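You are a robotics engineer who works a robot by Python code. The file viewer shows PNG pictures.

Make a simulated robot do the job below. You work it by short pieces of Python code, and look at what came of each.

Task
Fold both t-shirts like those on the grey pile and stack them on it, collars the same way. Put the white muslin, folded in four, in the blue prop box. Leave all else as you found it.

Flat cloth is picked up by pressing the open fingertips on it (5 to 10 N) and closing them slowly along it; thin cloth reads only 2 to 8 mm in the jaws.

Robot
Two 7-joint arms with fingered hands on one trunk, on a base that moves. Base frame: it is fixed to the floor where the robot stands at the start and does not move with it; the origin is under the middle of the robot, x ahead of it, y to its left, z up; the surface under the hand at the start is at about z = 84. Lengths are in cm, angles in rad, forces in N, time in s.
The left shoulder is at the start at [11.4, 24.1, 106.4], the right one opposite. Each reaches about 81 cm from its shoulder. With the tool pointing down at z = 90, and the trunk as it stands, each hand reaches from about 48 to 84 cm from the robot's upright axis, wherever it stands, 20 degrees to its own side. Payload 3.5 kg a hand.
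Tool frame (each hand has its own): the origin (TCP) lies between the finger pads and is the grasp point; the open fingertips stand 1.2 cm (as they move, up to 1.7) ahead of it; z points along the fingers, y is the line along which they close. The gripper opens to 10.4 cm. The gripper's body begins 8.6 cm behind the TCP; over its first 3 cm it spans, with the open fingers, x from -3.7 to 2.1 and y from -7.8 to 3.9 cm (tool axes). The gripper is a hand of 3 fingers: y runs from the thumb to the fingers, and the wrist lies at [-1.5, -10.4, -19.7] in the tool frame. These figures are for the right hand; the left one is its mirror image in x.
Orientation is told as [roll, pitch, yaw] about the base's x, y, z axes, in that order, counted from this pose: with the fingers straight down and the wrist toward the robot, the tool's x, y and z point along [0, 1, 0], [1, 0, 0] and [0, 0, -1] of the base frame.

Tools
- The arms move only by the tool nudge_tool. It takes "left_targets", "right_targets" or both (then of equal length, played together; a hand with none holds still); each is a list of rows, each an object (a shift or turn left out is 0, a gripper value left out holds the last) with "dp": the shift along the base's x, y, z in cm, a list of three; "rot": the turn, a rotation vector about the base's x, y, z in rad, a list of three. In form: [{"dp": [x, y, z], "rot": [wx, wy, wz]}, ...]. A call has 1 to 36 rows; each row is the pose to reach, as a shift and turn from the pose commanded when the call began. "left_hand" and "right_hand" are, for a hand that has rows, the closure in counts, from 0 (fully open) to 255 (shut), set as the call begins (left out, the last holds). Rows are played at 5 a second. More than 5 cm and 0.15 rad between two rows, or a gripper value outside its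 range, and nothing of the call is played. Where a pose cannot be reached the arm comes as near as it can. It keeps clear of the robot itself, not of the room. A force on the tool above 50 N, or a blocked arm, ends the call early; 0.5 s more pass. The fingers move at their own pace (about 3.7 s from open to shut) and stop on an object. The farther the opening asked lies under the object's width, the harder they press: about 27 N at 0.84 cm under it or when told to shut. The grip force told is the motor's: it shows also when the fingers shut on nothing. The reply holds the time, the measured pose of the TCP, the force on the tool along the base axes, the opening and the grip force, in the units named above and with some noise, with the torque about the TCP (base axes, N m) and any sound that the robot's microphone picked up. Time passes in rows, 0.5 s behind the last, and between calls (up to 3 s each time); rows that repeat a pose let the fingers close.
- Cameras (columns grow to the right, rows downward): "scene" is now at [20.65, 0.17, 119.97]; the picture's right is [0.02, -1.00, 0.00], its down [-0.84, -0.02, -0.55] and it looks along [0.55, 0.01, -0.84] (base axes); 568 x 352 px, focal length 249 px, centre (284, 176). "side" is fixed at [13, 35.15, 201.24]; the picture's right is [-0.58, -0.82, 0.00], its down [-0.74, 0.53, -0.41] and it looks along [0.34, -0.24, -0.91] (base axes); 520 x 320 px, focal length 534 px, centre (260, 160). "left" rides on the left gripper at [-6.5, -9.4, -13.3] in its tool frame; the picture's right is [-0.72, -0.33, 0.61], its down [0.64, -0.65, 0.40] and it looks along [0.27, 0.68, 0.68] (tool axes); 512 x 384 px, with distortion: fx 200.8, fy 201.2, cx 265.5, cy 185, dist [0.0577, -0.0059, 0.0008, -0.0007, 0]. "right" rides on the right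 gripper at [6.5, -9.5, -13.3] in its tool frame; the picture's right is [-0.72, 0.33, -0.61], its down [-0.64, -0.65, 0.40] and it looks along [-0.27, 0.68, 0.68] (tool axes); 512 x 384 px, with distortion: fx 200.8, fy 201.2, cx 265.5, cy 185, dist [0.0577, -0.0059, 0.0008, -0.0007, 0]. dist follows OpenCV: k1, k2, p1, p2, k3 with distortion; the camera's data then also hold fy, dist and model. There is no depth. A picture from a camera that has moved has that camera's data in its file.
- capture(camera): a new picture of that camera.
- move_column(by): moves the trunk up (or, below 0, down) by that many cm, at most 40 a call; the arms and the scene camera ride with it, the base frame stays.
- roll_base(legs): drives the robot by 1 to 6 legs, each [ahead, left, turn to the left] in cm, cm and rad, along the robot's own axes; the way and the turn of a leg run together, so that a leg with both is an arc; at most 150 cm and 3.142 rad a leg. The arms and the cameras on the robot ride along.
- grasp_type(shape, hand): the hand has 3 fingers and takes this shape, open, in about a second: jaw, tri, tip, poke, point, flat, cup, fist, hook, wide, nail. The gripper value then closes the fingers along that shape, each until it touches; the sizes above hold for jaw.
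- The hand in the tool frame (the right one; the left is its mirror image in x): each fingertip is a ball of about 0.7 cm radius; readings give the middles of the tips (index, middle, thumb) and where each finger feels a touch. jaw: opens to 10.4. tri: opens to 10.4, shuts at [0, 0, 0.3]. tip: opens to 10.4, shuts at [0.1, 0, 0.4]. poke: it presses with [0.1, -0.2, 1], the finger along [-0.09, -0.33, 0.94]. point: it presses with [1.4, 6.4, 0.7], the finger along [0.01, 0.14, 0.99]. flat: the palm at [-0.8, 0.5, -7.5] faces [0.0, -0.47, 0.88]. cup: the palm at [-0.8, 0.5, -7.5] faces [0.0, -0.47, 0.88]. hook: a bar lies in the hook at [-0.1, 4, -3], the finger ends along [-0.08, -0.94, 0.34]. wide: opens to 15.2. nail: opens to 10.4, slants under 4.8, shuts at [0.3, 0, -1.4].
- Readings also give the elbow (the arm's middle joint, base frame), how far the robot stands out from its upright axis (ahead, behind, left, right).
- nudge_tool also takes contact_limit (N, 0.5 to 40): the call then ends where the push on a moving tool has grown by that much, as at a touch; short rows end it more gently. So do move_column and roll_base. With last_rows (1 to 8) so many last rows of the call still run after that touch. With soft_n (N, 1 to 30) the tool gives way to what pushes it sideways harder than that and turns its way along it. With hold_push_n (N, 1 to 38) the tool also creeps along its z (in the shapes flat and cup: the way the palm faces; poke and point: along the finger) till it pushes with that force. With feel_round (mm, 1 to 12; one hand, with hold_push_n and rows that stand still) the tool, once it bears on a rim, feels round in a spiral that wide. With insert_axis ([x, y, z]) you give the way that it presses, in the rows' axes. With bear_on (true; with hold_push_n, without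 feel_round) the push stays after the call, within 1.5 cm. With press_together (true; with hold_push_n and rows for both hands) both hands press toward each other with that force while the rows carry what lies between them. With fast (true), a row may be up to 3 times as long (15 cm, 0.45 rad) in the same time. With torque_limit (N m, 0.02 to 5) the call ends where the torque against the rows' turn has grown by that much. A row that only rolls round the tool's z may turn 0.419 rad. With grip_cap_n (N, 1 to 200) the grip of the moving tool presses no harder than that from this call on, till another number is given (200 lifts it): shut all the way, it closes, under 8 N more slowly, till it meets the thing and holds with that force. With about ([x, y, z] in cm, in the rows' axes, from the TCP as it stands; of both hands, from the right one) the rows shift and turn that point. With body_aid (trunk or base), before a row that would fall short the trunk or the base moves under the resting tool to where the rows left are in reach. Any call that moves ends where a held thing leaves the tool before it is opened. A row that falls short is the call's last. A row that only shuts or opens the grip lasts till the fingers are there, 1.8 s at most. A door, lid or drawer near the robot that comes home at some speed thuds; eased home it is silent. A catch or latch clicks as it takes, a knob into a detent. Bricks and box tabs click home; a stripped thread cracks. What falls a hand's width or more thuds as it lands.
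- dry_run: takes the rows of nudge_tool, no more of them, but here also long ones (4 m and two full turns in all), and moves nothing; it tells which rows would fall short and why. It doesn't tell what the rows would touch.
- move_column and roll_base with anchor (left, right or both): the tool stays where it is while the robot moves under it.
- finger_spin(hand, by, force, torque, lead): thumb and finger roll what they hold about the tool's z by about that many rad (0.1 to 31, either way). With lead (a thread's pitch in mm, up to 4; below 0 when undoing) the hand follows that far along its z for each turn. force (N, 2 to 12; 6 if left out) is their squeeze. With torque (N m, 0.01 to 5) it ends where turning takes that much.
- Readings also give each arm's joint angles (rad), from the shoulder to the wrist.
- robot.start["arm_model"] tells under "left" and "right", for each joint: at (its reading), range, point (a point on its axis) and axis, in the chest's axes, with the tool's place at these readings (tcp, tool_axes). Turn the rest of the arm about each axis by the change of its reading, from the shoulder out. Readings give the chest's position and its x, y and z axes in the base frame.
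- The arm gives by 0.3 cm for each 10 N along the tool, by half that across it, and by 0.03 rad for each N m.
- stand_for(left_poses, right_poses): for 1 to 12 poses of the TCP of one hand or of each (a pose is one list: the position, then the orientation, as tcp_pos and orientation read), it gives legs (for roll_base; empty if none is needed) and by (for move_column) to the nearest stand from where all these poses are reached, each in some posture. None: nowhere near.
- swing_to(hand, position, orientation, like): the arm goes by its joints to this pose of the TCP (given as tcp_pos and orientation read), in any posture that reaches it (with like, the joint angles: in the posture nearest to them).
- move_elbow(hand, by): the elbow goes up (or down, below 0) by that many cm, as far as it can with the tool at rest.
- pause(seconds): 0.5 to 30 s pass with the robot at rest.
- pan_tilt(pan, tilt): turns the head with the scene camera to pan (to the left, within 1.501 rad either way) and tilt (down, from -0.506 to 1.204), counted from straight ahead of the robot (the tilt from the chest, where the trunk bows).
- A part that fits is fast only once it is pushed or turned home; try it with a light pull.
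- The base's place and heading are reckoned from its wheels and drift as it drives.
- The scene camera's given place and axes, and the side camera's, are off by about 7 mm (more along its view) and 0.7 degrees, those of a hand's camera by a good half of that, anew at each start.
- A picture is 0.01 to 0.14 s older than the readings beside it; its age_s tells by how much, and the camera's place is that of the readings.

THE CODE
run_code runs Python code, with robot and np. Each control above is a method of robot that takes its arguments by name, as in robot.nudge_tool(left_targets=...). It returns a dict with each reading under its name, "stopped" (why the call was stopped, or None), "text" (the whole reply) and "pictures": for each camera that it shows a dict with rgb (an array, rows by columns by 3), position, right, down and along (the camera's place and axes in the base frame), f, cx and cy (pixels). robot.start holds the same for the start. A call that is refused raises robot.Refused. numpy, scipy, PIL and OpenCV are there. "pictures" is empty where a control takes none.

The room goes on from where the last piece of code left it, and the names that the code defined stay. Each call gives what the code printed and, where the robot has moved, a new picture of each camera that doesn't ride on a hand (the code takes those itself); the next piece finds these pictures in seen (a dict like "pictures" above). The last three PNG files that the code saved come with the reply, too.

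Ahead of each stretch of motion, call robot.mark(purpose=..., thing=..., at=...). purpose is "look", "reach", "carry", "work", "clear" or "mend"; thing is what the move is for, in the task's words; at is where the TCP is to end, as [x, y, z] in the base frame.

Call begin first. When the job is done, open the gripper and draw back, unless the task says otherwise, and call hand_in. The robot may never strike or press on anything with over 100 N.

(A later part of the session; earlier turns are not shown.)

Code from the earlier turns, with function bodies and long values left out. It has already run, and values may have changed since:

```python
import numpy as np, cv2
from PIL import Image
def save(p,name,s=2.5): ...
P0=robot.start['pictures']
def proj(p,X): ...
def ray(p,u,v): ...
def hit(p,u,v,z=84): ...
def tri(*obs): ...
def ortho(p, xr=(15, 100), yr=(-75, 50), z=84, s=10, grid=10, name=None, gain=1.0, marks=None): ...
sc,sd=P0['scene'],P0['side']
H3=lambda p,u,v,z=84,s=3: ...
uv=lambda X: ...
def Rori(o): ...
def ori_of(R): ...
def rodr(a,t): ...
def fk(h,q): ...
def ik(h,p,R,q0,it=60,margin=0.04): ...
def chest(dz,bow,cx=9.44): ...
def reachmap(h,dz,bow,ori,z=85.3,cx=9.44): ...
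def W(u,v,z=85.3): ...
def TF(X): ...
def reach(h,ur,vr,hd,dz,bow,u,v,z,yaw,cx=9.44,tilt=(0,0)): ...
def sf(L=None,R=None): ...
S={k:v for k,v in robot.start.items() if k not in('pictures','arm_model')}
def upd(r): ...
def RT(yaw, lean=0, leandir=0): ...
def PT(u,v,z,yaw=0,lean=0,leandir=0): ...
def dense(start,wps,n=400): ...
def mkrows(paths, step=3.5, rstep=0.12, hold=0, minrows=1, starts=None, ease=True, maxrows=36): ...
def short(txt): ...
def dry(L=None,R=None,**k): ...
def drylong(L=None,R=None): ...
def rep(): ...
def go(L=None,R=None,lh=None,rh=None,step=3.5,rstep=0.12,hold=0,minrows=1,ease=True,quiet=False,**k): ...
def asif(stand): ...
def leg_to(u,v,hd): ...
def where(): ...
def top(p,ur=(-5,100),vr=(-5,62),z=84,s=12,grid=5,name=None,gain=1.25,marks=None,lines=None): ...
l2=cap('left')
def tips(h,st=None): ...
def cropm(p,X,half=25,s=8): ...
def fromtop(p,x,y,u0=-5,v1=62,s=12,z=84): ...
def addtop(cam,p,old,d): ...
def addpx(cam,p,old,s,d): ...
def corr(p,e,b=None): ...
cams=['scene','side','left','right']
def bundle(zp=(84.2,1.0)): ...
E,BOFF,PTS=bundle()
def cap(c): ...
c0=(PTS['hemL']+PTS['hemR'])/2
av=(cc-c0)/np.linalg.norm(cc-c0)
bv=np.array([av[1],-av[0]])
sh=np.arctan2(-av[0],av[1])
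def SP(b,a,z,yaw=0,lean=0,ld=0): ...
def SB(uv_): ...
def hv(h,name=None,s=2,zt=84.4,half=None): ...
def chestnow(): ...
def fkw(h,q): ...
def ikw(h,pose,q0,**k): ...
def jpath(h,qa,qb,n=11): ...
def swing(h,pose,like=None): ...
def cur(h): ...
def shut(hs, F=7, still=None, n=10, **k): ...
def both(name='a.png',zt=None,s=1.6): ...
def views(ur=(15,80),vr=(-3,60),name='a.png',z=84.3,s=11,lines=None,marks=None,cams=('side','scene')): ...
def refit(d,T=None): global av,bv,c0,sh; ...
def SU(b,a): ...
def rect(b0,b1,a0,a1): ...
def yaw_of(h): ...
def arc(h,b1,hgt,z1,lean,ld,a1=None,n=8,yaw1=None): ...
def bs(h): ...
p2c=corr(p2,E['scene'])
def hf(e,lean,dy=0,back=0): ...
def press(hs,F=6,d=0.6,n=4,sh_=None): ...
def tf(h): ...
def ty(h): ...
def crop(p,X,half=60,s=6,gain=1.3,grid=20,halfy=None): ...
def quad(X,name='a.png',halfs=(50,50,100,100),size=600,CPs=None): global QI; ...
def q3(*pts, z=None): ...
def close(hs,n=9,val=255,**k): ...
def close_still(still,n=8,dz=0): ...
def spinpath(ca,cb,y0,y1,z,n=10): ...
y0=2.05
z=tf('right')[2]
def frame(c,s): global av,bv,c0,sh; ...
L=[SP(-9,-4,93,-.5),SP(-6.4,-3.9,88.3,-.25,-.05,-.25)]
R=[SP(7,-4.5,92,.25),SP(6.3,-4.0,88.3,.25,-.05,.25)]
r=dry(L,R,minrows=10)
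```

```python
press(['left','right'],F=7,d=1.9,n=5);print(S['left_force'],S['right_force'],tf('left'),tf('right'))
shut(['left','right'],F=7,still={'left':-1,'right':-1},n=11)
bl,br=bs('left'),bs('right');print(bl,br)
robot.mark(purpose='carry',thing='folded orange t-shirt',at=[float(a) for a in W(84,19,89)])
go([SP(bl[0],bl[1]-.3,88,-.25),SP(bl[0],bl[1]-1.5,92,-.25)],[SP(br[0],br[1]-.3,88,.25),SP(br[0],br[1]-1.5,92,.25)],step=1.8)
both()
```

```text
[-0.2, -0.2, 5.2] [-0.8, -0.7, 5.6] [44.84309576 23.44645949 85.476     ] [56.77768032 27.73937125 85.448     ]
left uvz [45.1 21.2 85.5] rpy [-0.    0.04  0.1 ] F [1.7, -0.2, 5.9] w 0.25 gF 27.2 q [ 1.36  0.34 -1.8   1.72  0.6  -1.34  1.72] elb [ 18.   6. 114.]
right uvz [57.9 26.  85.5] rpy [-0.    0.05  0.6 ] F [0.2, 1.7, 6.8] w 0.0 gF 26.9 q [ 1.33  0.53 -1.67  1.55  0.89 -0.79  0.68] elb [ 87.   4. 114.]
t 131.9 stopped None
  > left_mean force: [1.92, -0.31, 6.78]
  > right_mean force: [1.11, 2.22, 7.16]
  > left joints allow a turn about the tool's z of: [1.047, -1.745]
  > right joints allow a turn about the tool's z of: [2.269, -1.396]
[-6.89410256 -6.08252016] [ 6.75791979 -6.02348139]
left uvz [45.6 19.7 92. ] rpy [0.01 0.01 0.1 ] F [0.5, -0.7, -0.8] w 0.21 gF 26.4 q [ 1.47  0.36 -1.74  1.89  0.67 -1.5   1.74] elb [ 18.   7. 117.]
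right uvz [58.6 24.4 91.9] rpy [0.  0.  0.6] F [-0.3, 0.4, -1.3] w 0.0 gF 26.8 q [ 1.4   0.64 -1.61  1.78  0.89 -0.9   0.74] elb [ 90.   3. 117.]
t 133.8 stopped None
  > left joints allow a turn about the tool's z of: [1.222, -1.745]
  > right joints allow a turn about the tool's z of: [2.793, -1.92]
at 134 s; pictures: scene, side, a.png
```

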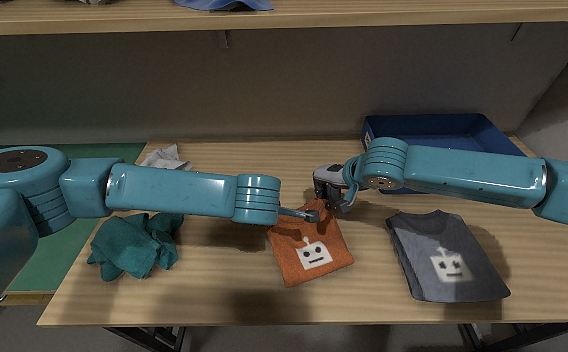

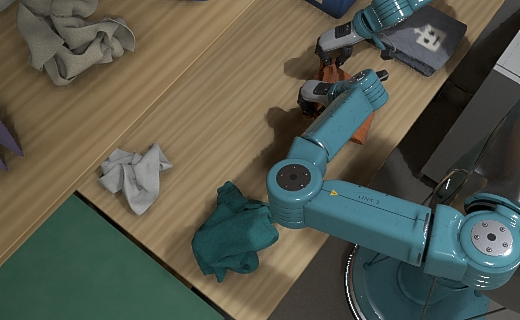

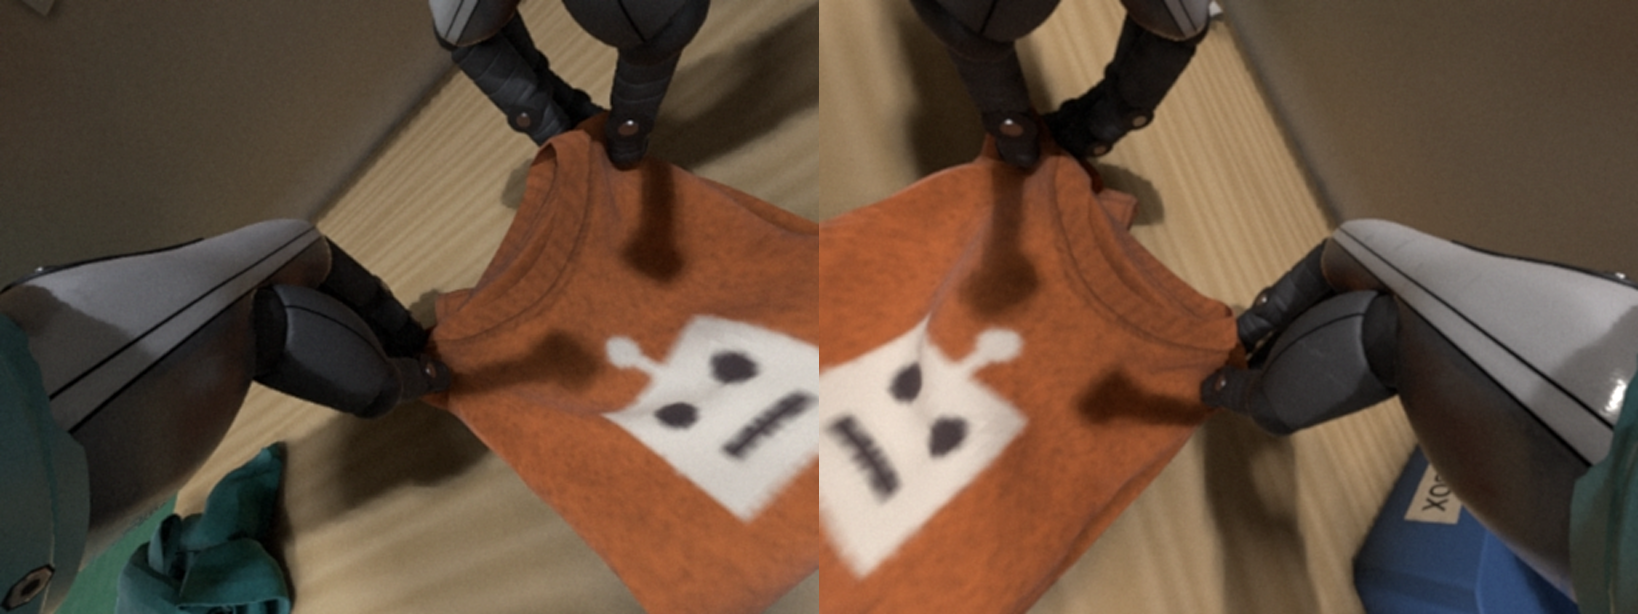

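```python
go([SP(bl[0],-8.5,99,-.25),SP(bl[0],-9,107.5,-.25)],[SP(br[0],-8.5,99,.25),SP(br[0],-9,107.5,.25)],step=2.5)
CP={c:cap(c) for c in cams};quad(W(52.5,19,97),halfs=(70,80,130,130),size=600)
fr=(c0.copy(),sh)
frame((84.7,3.3),0.06)
for st in [(62,-38,-.3)]:
    f=asif(st)
    drylong(f([SP(-6.8,1.5,107,-.25),SP(-6.8,2,104,-.25),SP(-6.8,10,98,-.25),SP(-6.8,15.5,89.5,-.25),SP(-6.8,19,89.5,-.25)]),f([SP(6.8,1.5,107,.25),SP(6.8,2,104,.25),SP(6.8,10,98,.25),SP(6.8,15.5,89.5,.25),SP(6.8,19,89.5,.25)]))
```

```text
left uvz [ 46.1  18.5 107.5] rpy [ 0.  -0.   0.1] F [0.5, -1.1, -0.5] w 0.21 gF 27.3 q [ 1.72  0.36 -1.49  2.01  1.   -1.74  1.68] elb [ 18.   7. 125.]
right uvz [ 58.9  23.2 107.5] rpy [0.  0.  0.6] F [-0.5, -0.3, -1.0] w 0.0 gF 27.1 q [ 1.7   0.7  -1.48  1.92  1.23 -1.14  0.69] elb [ 91.   3. 124.]
t 135.9 stopped None
  > left joints allow a turn about the tool's z of: [4.014, -1.745]
  > right joints allow a turn about the tool's z of: [2.967, -2.269]
every row is in reach
at 137 s; pictures: scene, side, a.png
```

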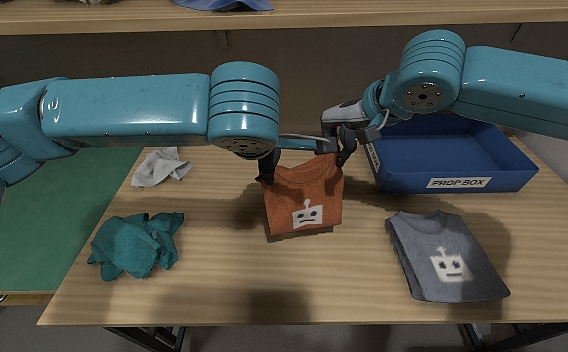

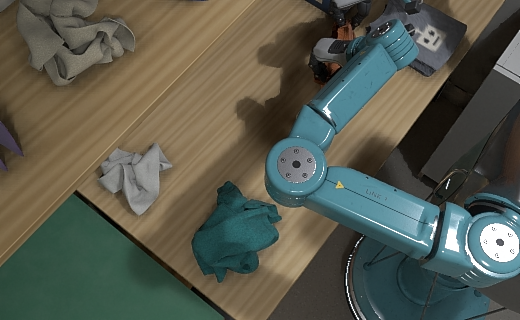

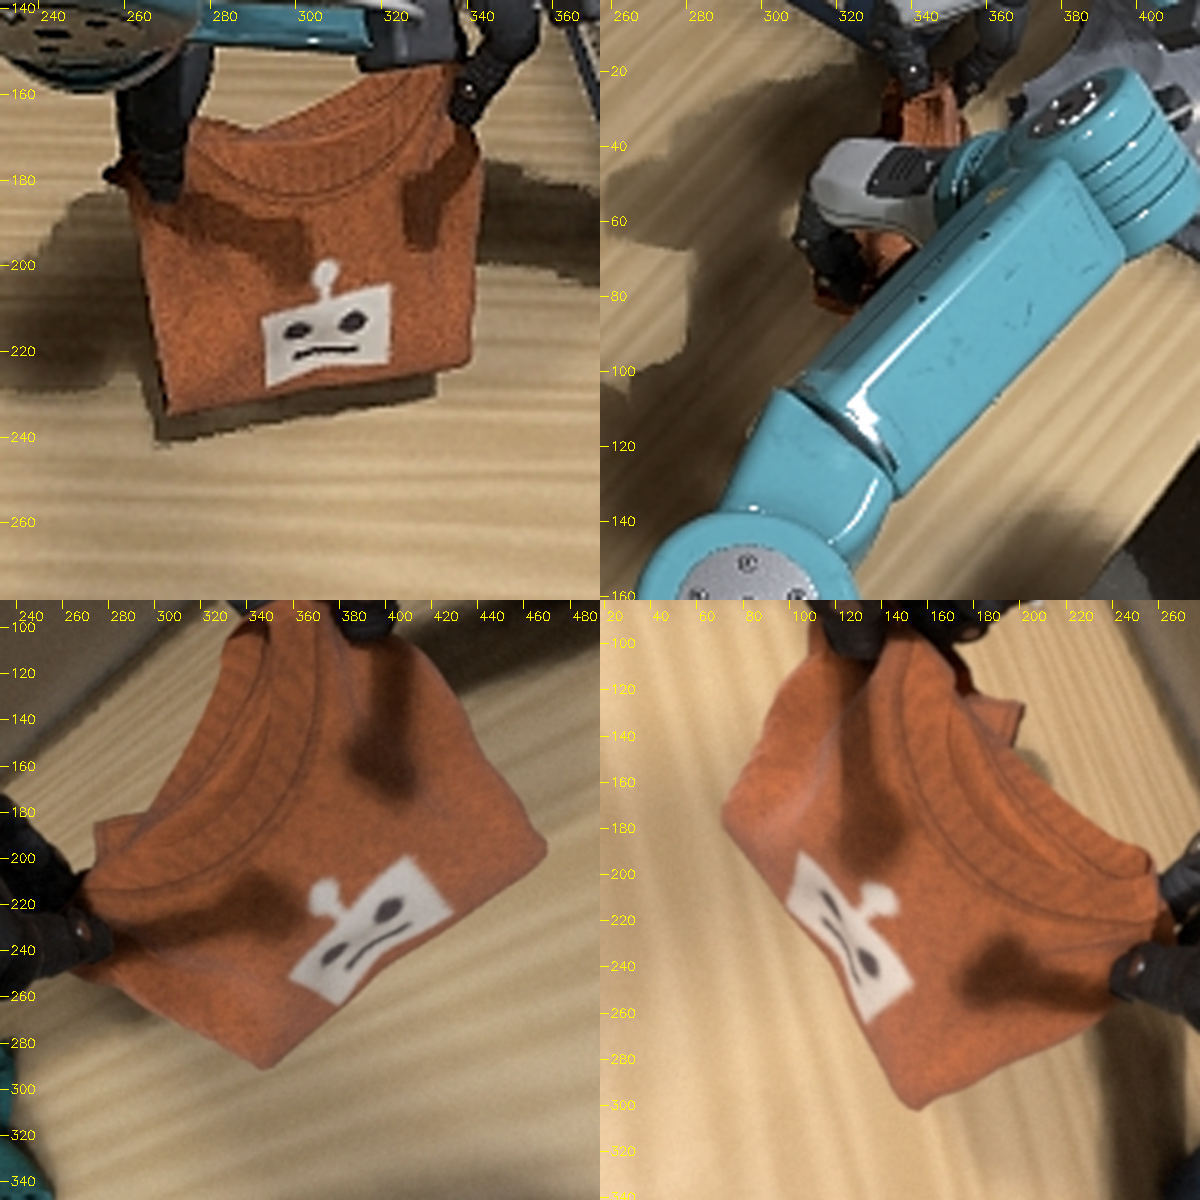

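```python
bL=q3((168,414),(265,1068),(722,820));bR=q3((470,364),(546,852),(917,1110));print(bL,bR,tf('left'),tf('right'))
if min(bL[0][2],bR[0][2])>88.5:
    lg=leg_to(62,-38,-.3);print(lg)
    upd(robot.roll_base(legs=[lg]));rep();where()
    CP={c:cap(c) for c in cams}
    Image.fromarray(np.hstack([top(CP[c],ur=(60,105),vr=(-8,37),z=87.5,s=12,lines=[rect(-8.8,8.8,0,21.3)]) for c in ('side','scene')])).save('a.png');both('b.png')
```

```text
(array([46.1, 14.2, 94. ]), array([0.28, 0.34, 0.16])) (array([61.4, 17.7, 93.3]), array([0.24, 0.44, 0.35])) [ 46.10084933  18.48398471 107.47      ] [ 58.91970317  23.16428239 107.48      ]
[-8.71, -13.87, -0.3075]
left uvz [ 72.7   6.7 107.5] rpy [ 0.  -0.  -0.2] F [-0.3, -1.2, -0.7] w 0.21 gF 26.4 q [ 1.71  0.36 -1.5   2.01  1.   -1.74  1.68] elb [ 42.   5. 125.]
right uvz [ 86.3   7.3 107.4] rpy [0.  0.  0.3] F [0.1, 1.0, -1.3] w 0.0 gF 26.9 q [ 1.7   0.7  -1.48  1.92  1.23 -1.14  0.69] elb [111. -21. 124.]
t 139.1 stopped None
robot u,v,hd [ 62.3 -38.2] -0.303 chest [8.11, -44.06, 123.92] [0.9946, -0.0187, -0.1019] out [55.0, 24.0, 37.0, 48.0]
at 141 s; pictures: scene, side, a.png, b.png
```

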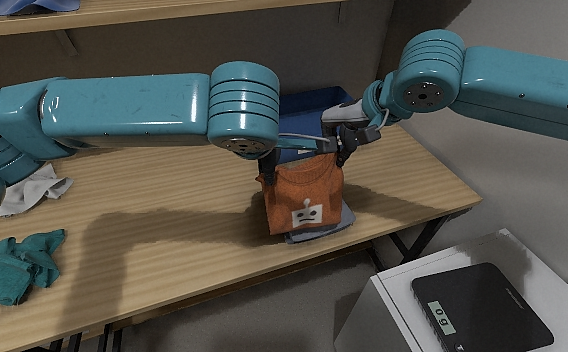

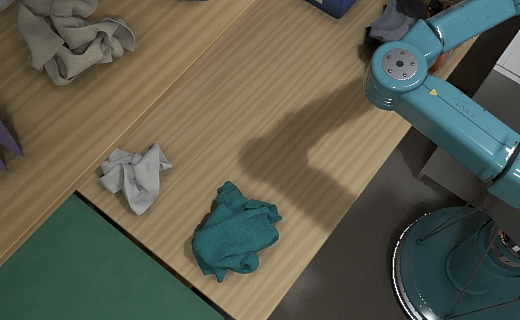

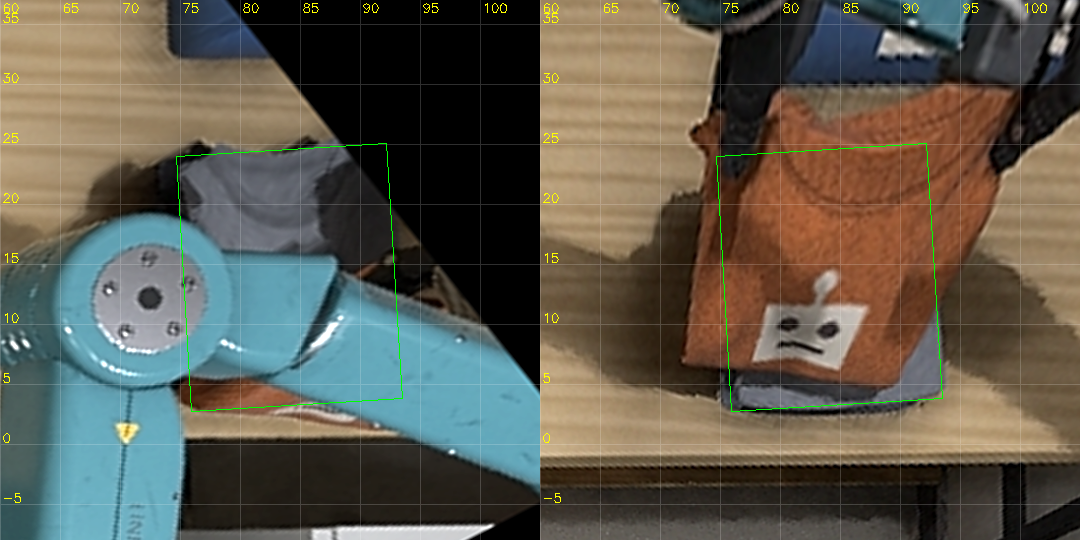

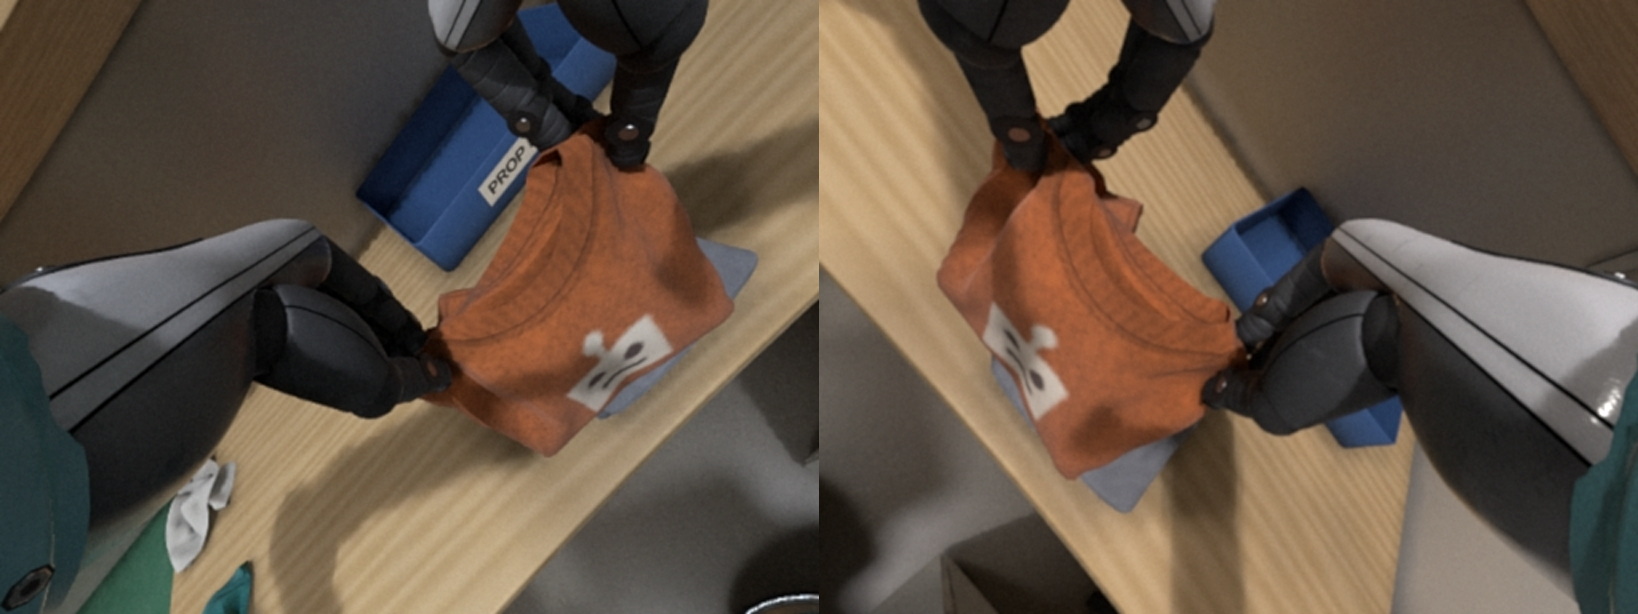

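```python
frame((84.5,3.1),0.06)
wp=[(5.0,104.5,0),(6.0,101,0),(10,97.5,-.05),(13.3,93,-.1)]
L=[SP(-6.8,a,z,-.25,l,0) for a,z,l in wp];R=[SP(6.8,a+.2,z,.25,l,0) for a,z,l in wp]
r=dry(L,R,step=1.6)
if 'every row' in r['text']:
    go(L,R,step=1.6)
    CP={c:cap(c) for c in cams}
    Image.fromarray(np.hstack([top(CP[c],ur=(67,102),vr=(-3,32),z=88,s=13,lines=[rect(-8.8,8.8,0,21.3)]) for c in ('side','scene','left','right')])).save('a.png');both('b.png')
```

```text
16 rows: every row is in reach
left uvz [77. 16. 93.] rpy [-0.03  0.09 -0.19] F [-0.6, -1.0, -0.1] w 0.21 gF 27.1 q [ 1.48  0.23 -1.63  1.43  0.84 -1.31  1.44] elb [ 46.   4. 118.]
right uvz [90.5 17.  93. ] rpy [0.02 0.1  0.31] F [0.2, 0.3, 0.4] w 0.0 gF 27.1 q [ 1.45  0.43 -1.53  1.2   1.32 -0.91  0.2 ] elb [105. -16. 118.]
t 144.8 stopped None
  > left joints allow a turn about the tool's z of: [1.745, -1.047]
  > right joints allow a turn about the tool's z of: [1.745, -0.698]
at 145 s; pictures: scene, side, a.png, b.png
```

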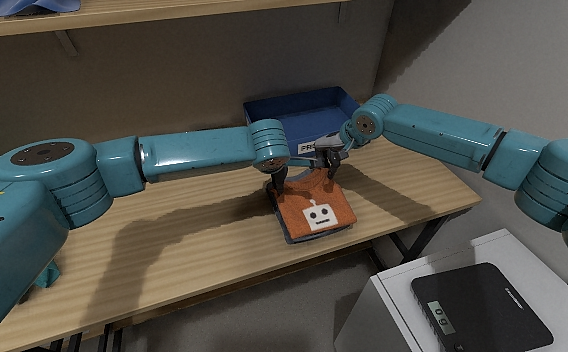

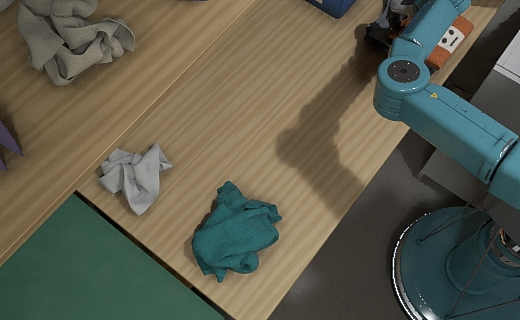

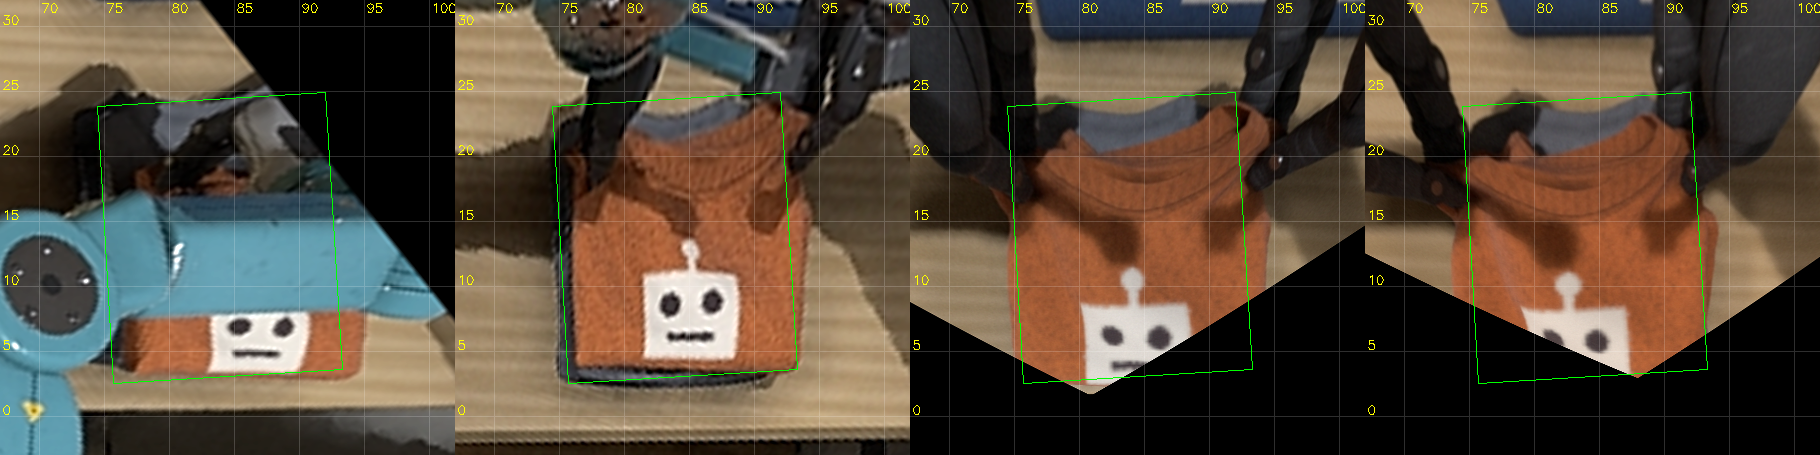

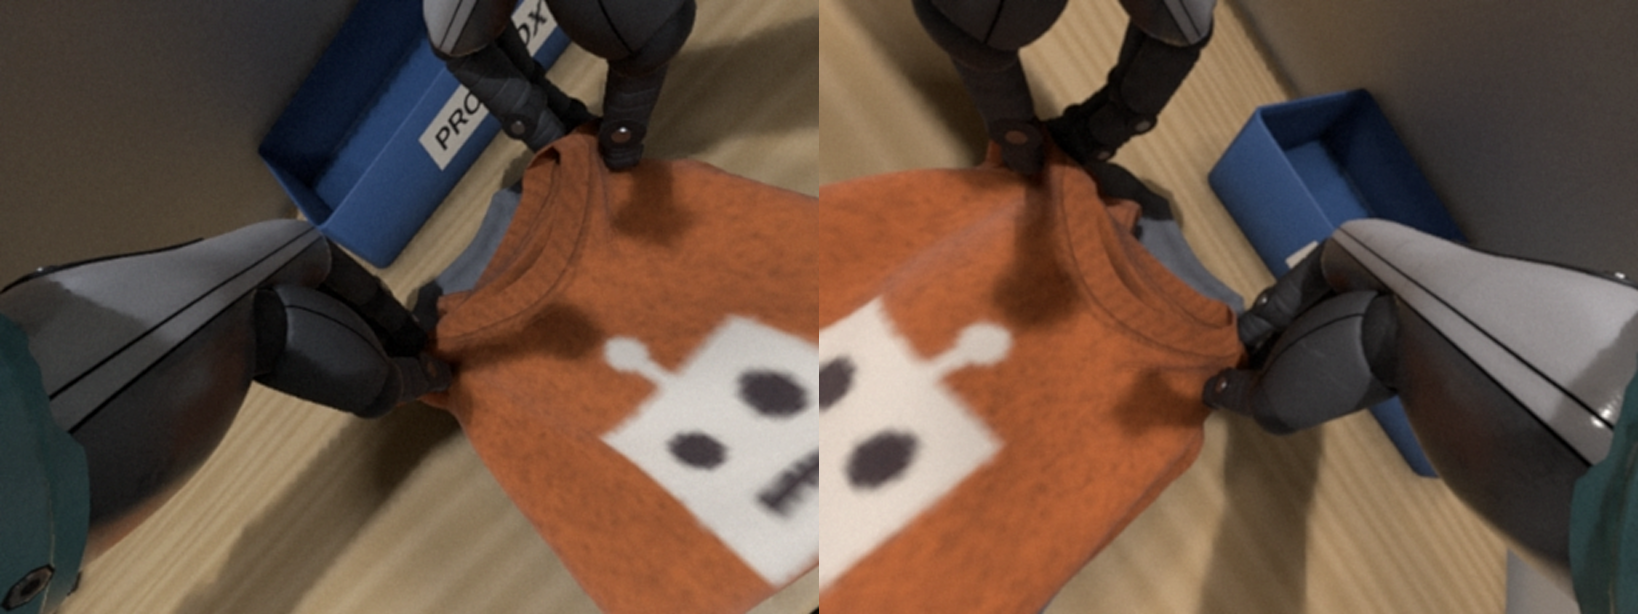

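```python
go([SP(-6.8,14.8,90.8,-.25,-.07,0),SP(-6.8,15.3,89.2,-.25,-.05,0)],[SP(6.8,15.0,90.8,.25,-.07,0),SP(6.8,15.4,89.2,.25,-.05,0)],step=1.2,quiet=True)
print(S['left_force'],S['right_force'])
press(['left','right'],F=2,d=0.3,n=4);rep()
def open_still(still,w,F=None,extra=0,n=None,dz=0):
    a={};n=n or int(np.ceil((w/2+extra)/0.28))+1
    for h,sg in still.items():
        y=cur(h)[1][:,1]*np.array([1,1,0]);D=(w-S[h+'_gripper_width'])/2+extra
        a[h+'_targets']=[{'dp':[float(x) for x in -y*sg*min(D,0.28*(i+1))+np.array([0,0,dz*(i+1)/n])],'rot':[0,0,0]} for i in range(n)];a[h+'_hand']=int(round(255*(1-w/10.4)))
    if F:a['hold_push_n']=F
    upd(robot.nudge_tool(**a));rep()
both()
```

```text
[-3.7, -1.6, 14.9] [-3.7, -3.1, 13.7]
left uvz [76.8 17.9 90.2] rpy [-0.01  0.05 -0.19] F [-1.6, -2.4, 3.2] w 0.21 gF 26.9 q [ 1.44  0.21 -1.68  1.34  0.78 -1.23  1.44] elb [ 47.   3. 116.]
right uvz [90.4 18.9 90.1] rpy [0.02 0.05 0.31] F [-0.9, -0.1, 2.9] w 0.0 gF 26.6 q [ 1.41  0.37 -1.55  1.07  1.32 -0.79  0.14] elb [103. -16. 116.]
t 147.9 stopped None
  > left_mean force: [-2.58, -2.5, 6.13]
  > right_mean force: [-2.23, -0.96, 5.67]
  > left joints allow a turn about the tool's z of: [1.745, -1.047]
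  > right joints allow a turn about the tool's z of: [1.571, -0.524]
at 148 s; pictures: scene, side, a.png
```

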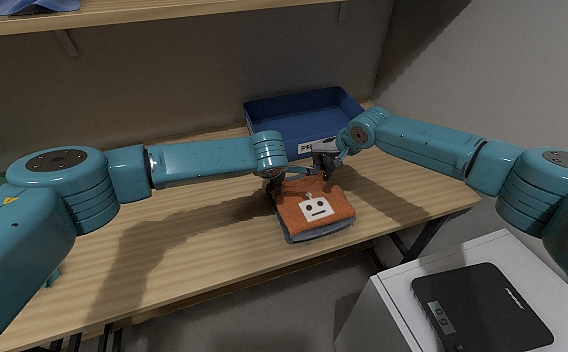

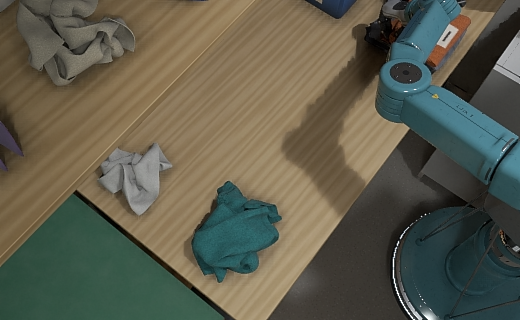

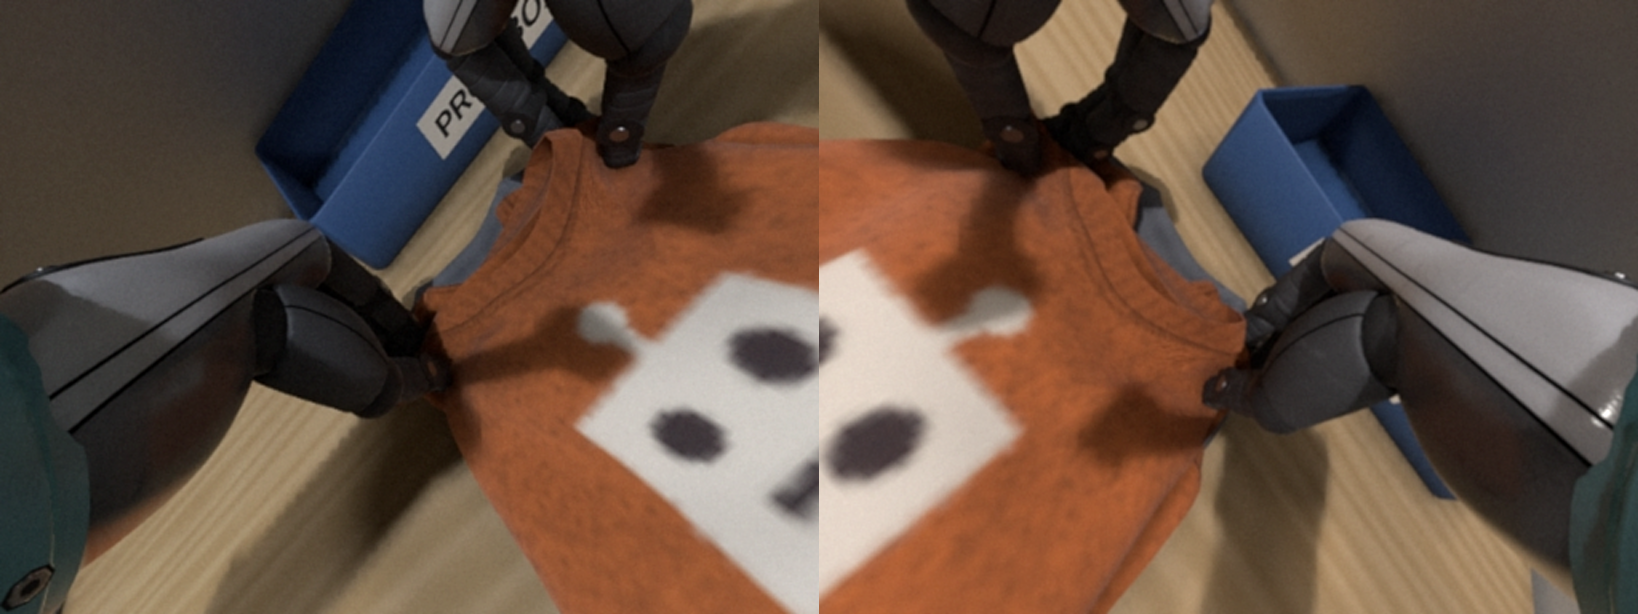

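```python
robot.mark(purpose='clear',thing='folded orange t-shirt',at=[float(a) for a in W(96,14,101)])
open_still({'left':-1,'right':-1},4.8,F=2)
bl,br=bs('left'),bs('right')
go([SP(bl[0],bl[1]+.3,92.5,-.25),SP(bl[0]-4,bl[1]-2,97,-.4),PT(60,14,100,-.6)],[SP(br[0],br[1]+.3,92.5,.25),SP(br[0]+2,br[1]-3,97,.25),PT(97,10,101,.2)],quiet=True)
CP={c:cap(c) for c in cams};quad(W(84,14,89.5),halfs=(55,60,110,130),size=700)
```

```text
left uvz [77.2 20.2 90. ] rpy [-0.01  0.05 -0.19] F [-1.1, -0.2, 0.2] w 4.83 gF 0.0 q [ 1.44  0.17 -1.66  1.21  0.81 -1.18  1.36] elb [ 48.   3. 116.]
right uvz [89.6 21.2 90. ] rpy [0.02 0.05 0.31] F [0.3, -0.8, 1.4] w 2.35 gF 0.6 q [ 1.4   0.26 -1.52  0.88  1.38 -0.79  0.03] elb [101. -14. 116.]
t 150.5 stopped None
  > left joints allow a turn about the tool's z of: [1.396, -0.873]
  > right joints allow a turn about the tool's z of: [1.396, -0.349]
at 153 s; pictures: scene, side, a.png
```

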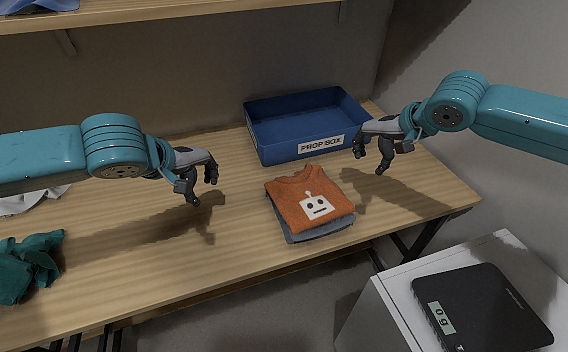

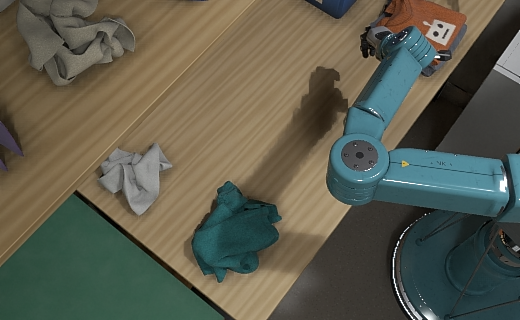

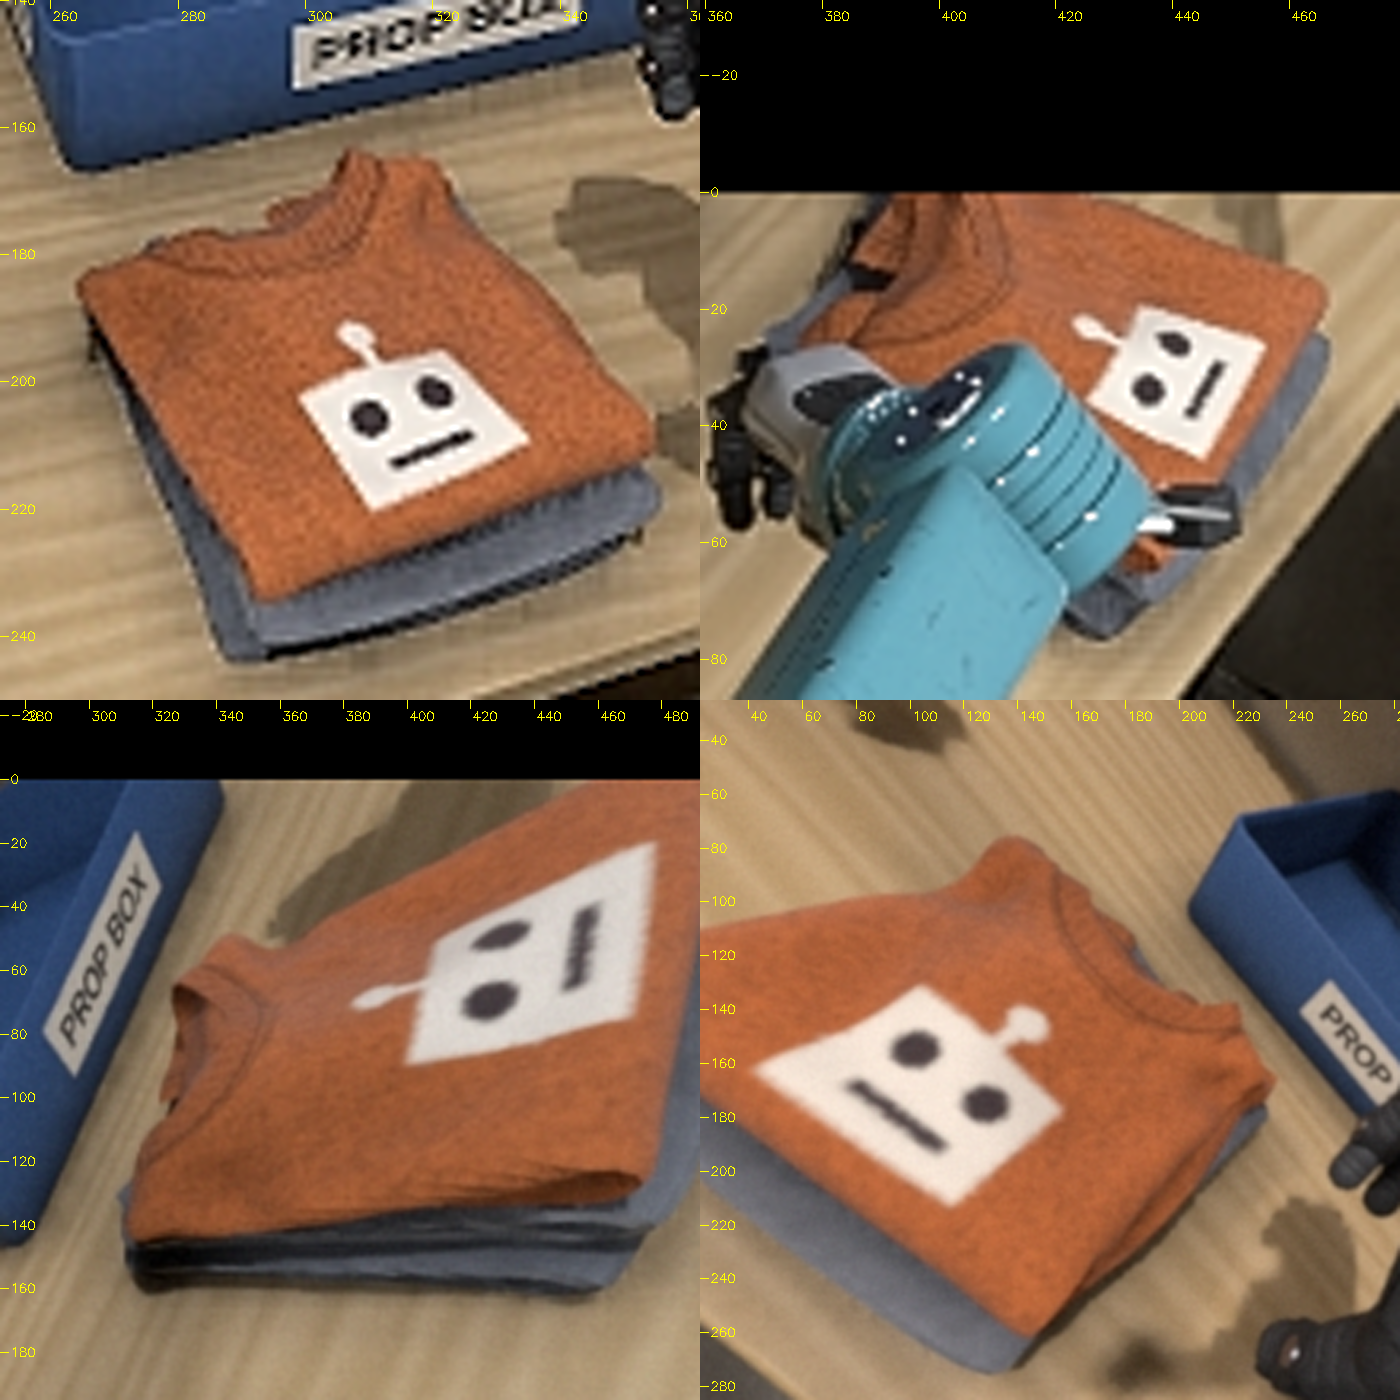

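```python
print('antenna',q3((355,336),(1087,327),(372,997),(1027,1026)))
print('printTL',q3((299,393),(1086,398),(407,1063),(921,985)),'TR',q3((445,350),(1141,307),(437,940),(1062,1110)))
print('printBL',q3((371,511),(1203,459),(635,1017),(754,1072)),'BR',q3((530,440),(1265,345),(655,843),(951,1205)))
print('colR',q3((352,150),(176,992),(1239,1004)))
print('shR',q3((437,163),(235,935),(1274,1080)))
print('shL',q3((78,285),(133,1238),(1003,836)))
print('foldR',q3((652,445),(1326,295),(1032,1335)),'foldL',q3((258,600),(1155,570),(641,1187)))
print('grey FR',q3((660,500),(1329,345),(1012,1370)))
Image.fromarray(np.hstack([top(CP[c],ur=(67,102),vr=(-3,32),z=89.3,s=13,lines=[rect(-8.8,8.8,0,21.3)]) for c in ('side','scene','left','right')])).save('a.png')
```

```text
antenna (array([83.6, 12.7, 92.2]), array([0.06, 0.17, 0.11, 0.17]))
printTL (array([80.5, 10.8, 91.8]), array([0.09, 0.16, 0.11, 0.13])) TR (array([87. , 11.7, 91.1]), array([0.03, 0.11, 0.07, 0.06]))
printBL (array([81.4,  5.3, 91.3]), array([0.1 , 0.15, 0.13, 0.09])) BR (array([88.1,  6.3, 91.6]), array([0.02, 0.14, 0.1 , 0.05]))
colR (array([87. , 22.5, 92.4]), array([0.14, 0.2 , 0.17]))
shR (array([91.2, 21.7, 91.2]), array([0.24, 0.35, 0.34]))
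shL (array([73.8, 19.9, 90.6]), array([0.26, 0.14, 0.29]))
foldR (array([93.2,  5.7, 90.1]), array([0.17, 0.26, 0.15])) foldL (array([76.6,  4.2, 89.5]), array([0.03, 0.17, 0.15]))
grey FR (array([93.8,  4.8, 87.2]), array([0.14, 0.14, 0.13]))
at 153 s; pictures: a.png
```

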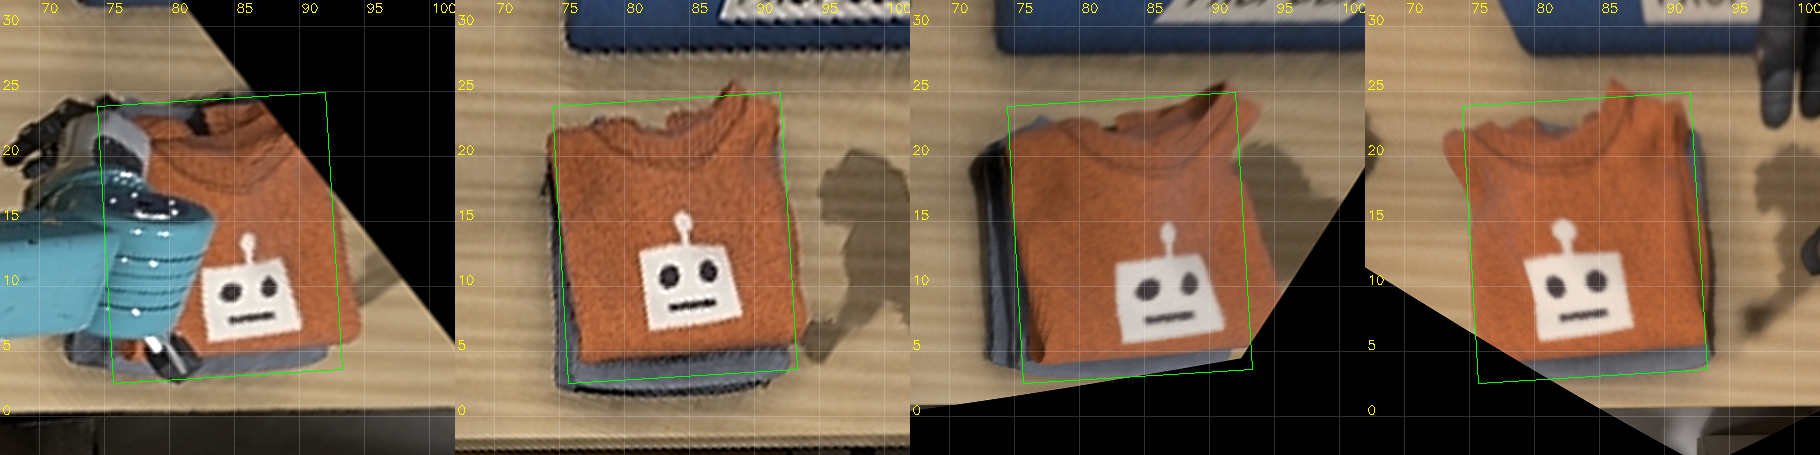

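```python
robot.mark(purpose='work',thing='smooth the folded orange t-shirt',at=[float(a) for a in W(88.5,24.5,90.8)])
L=[PT(74,10,98,-.8),PT(81,8.5,94,-1.0),PT(81,8.5,90.7,-1.0)]
R=[PT(92,13,98,.4),PT(88.9,15,94.5,.6),PT(88.8,15.5,91.1,.6)]
R2=[PT(88.6,20,90.9,.5),PT(88.3,25,90.7,.4,.15,0)]
r=drylong(L+L[-1:]*2,R+R2)
if 'every row' in r['text']:
    go(L,R,rh=200,step=2.5)
    go(None,R2,step=1.2)
    go([PT(80.5,8.5,94,-1.0),PT(62,12,101,-.7)],[PT(88.3,24.5,94,.4,.1,0),PT(96,14,101,.3)],quiet=True)
    CP={c:cap(c) for c in cams};quad(W(84,14,89.5),halfs=(55,60,110,130),size=700)
```

```text
every row is in reach
left uvz [81.   8.4 90.7] rpy [-0.  0. -1.] F [-0.1, -0.5, 2.1] w 4.79 gF 0.0 q [ 1.44  0.29 -1.71  1.6   0.86 -0.9   0.87] elb [ 44.   4. 116.]
right uvz [88.7 15.5 91.2] rpy [0.   0.01 0.6 ] F [-1.0, 0.2, 0.4] w 2.16 gF 0.1 q [ 1.38  0.48 -1.52  1.26  1.45 -0.78 -0.16] elb [106. -18. 116.]
t 156.1 stopped None
  > left joints allow a turn about the tool's z of: [1.571, -1.571]
  > right joints allow a turn about the tool's z of: [2.269, -0.698]
left uvz [81.   8.4 90.8] rpy [-0.  0. -1.] F [0.4, -0.6, 1.5] w 4.77 gF 0.1 q [ 1.44  0.3  -1.71  1.61  0.85 -0.9   0.87] elb [ 44.   4. 116.]
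right uvz [88.3 25.1 90.7] rpy [-0.06 -0.14  0.41] F [-2.6, -1.6, 0.0] w 2.16 gF 0.1 q [ 1.36  0.21 -1.46  0.8   1.37 -0.6  -0.16] elb [ 99. -14. 115.]
t 159.4 stopped None
  > right joints allow a turn about the tool's z of: [0.0, 0.0]
at 162 s; pictures: scene, side, a.png
```

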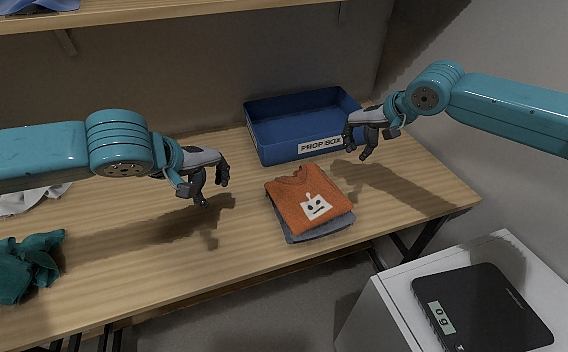

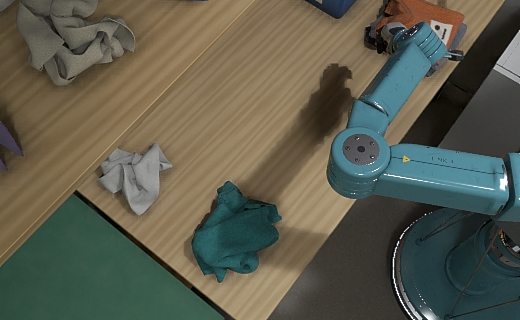

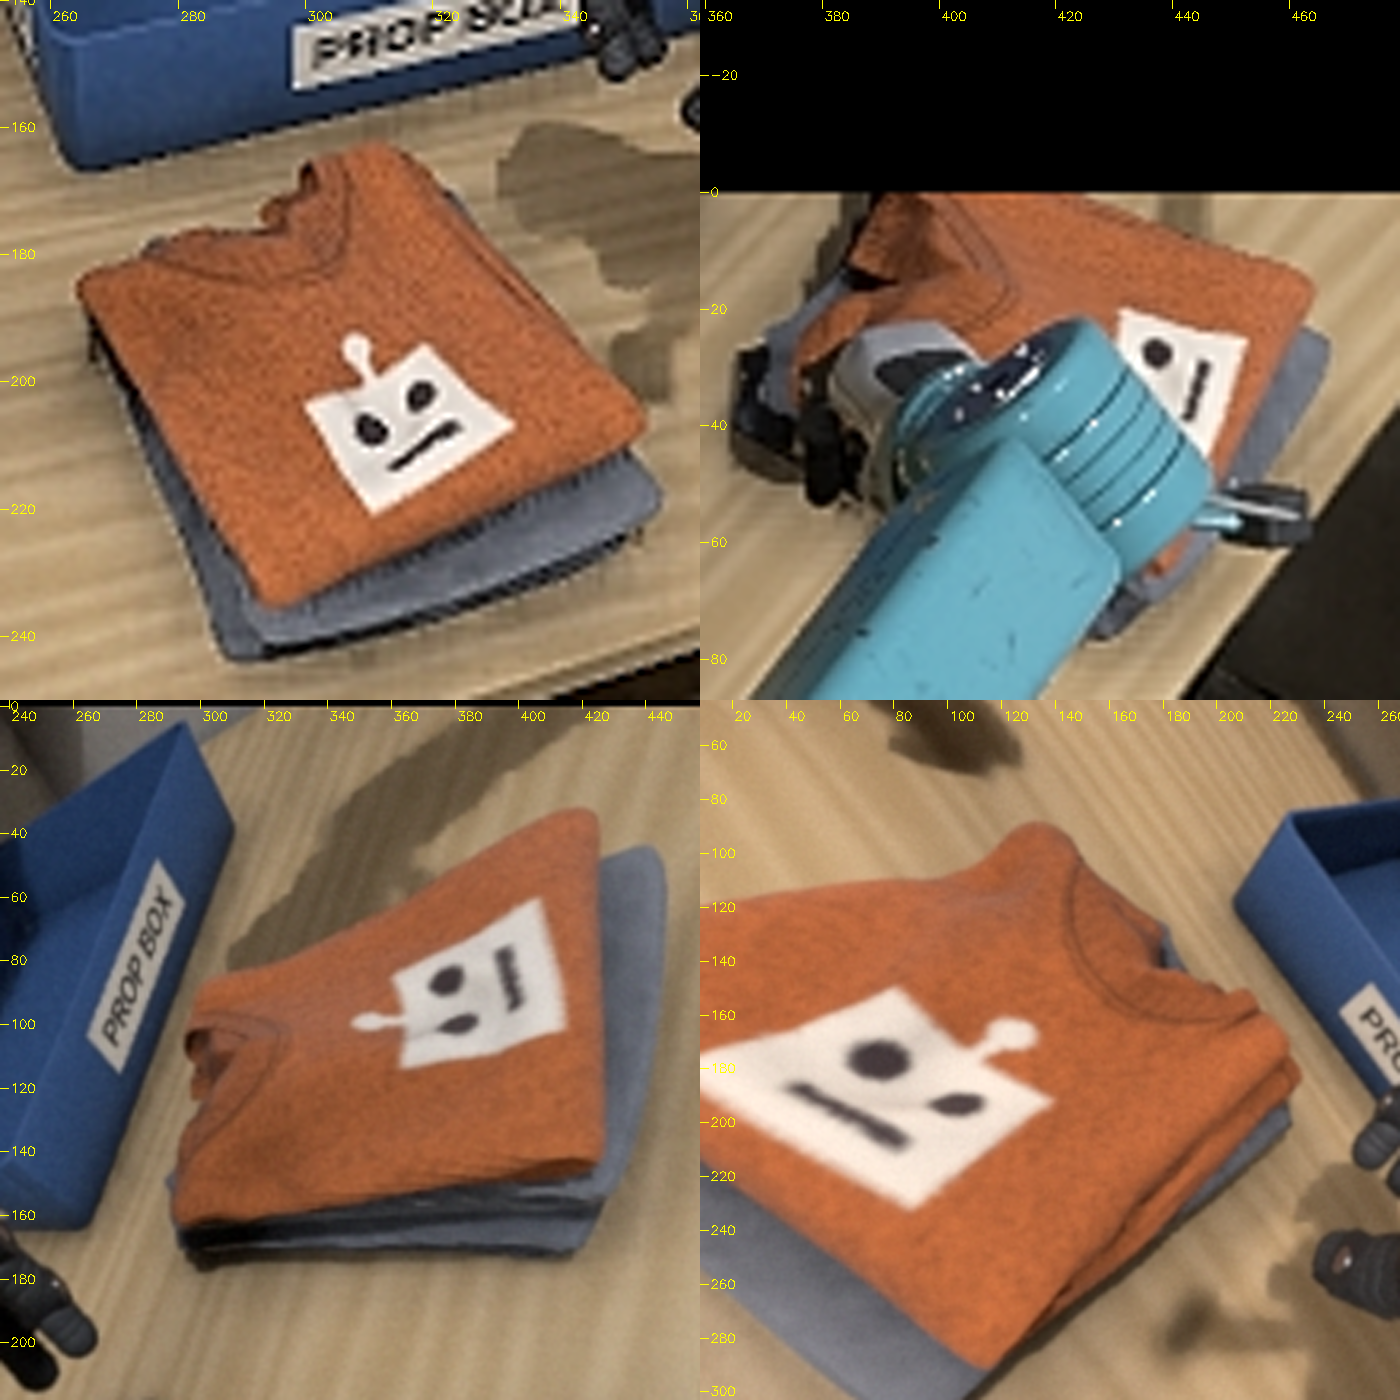

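```python
scc=corr(sc,E['scene'],BOFF);l2c=corr(l2,E['left']);l0c=corr(P0['left'],E['left'],BOFF)
X=W(12,18,87)
ims=[crop(scc,X,80,4.5,1.7)[0],crop(CP['side'],X,60,6,1.9)[0],crop(p2c,X,90,4,1.7)[0],crop(l2c,X,120,3,1.6)[0]]
Image.fromarray(np.vstack([np.hstack(ims[:2]),np.hstack(ims[2:])])).save('a.png')
Image.fromarray(np.hstack([top(CP[c],ur=(67,102),vr=(-3,32),z=89.3,s=11,lines=[rect(-8.8,8.8,0,21.3)]) for c in ('scene','left','right')])).save('b.png')
```

```text
at 162 s; pictures: a.png, b.png
```

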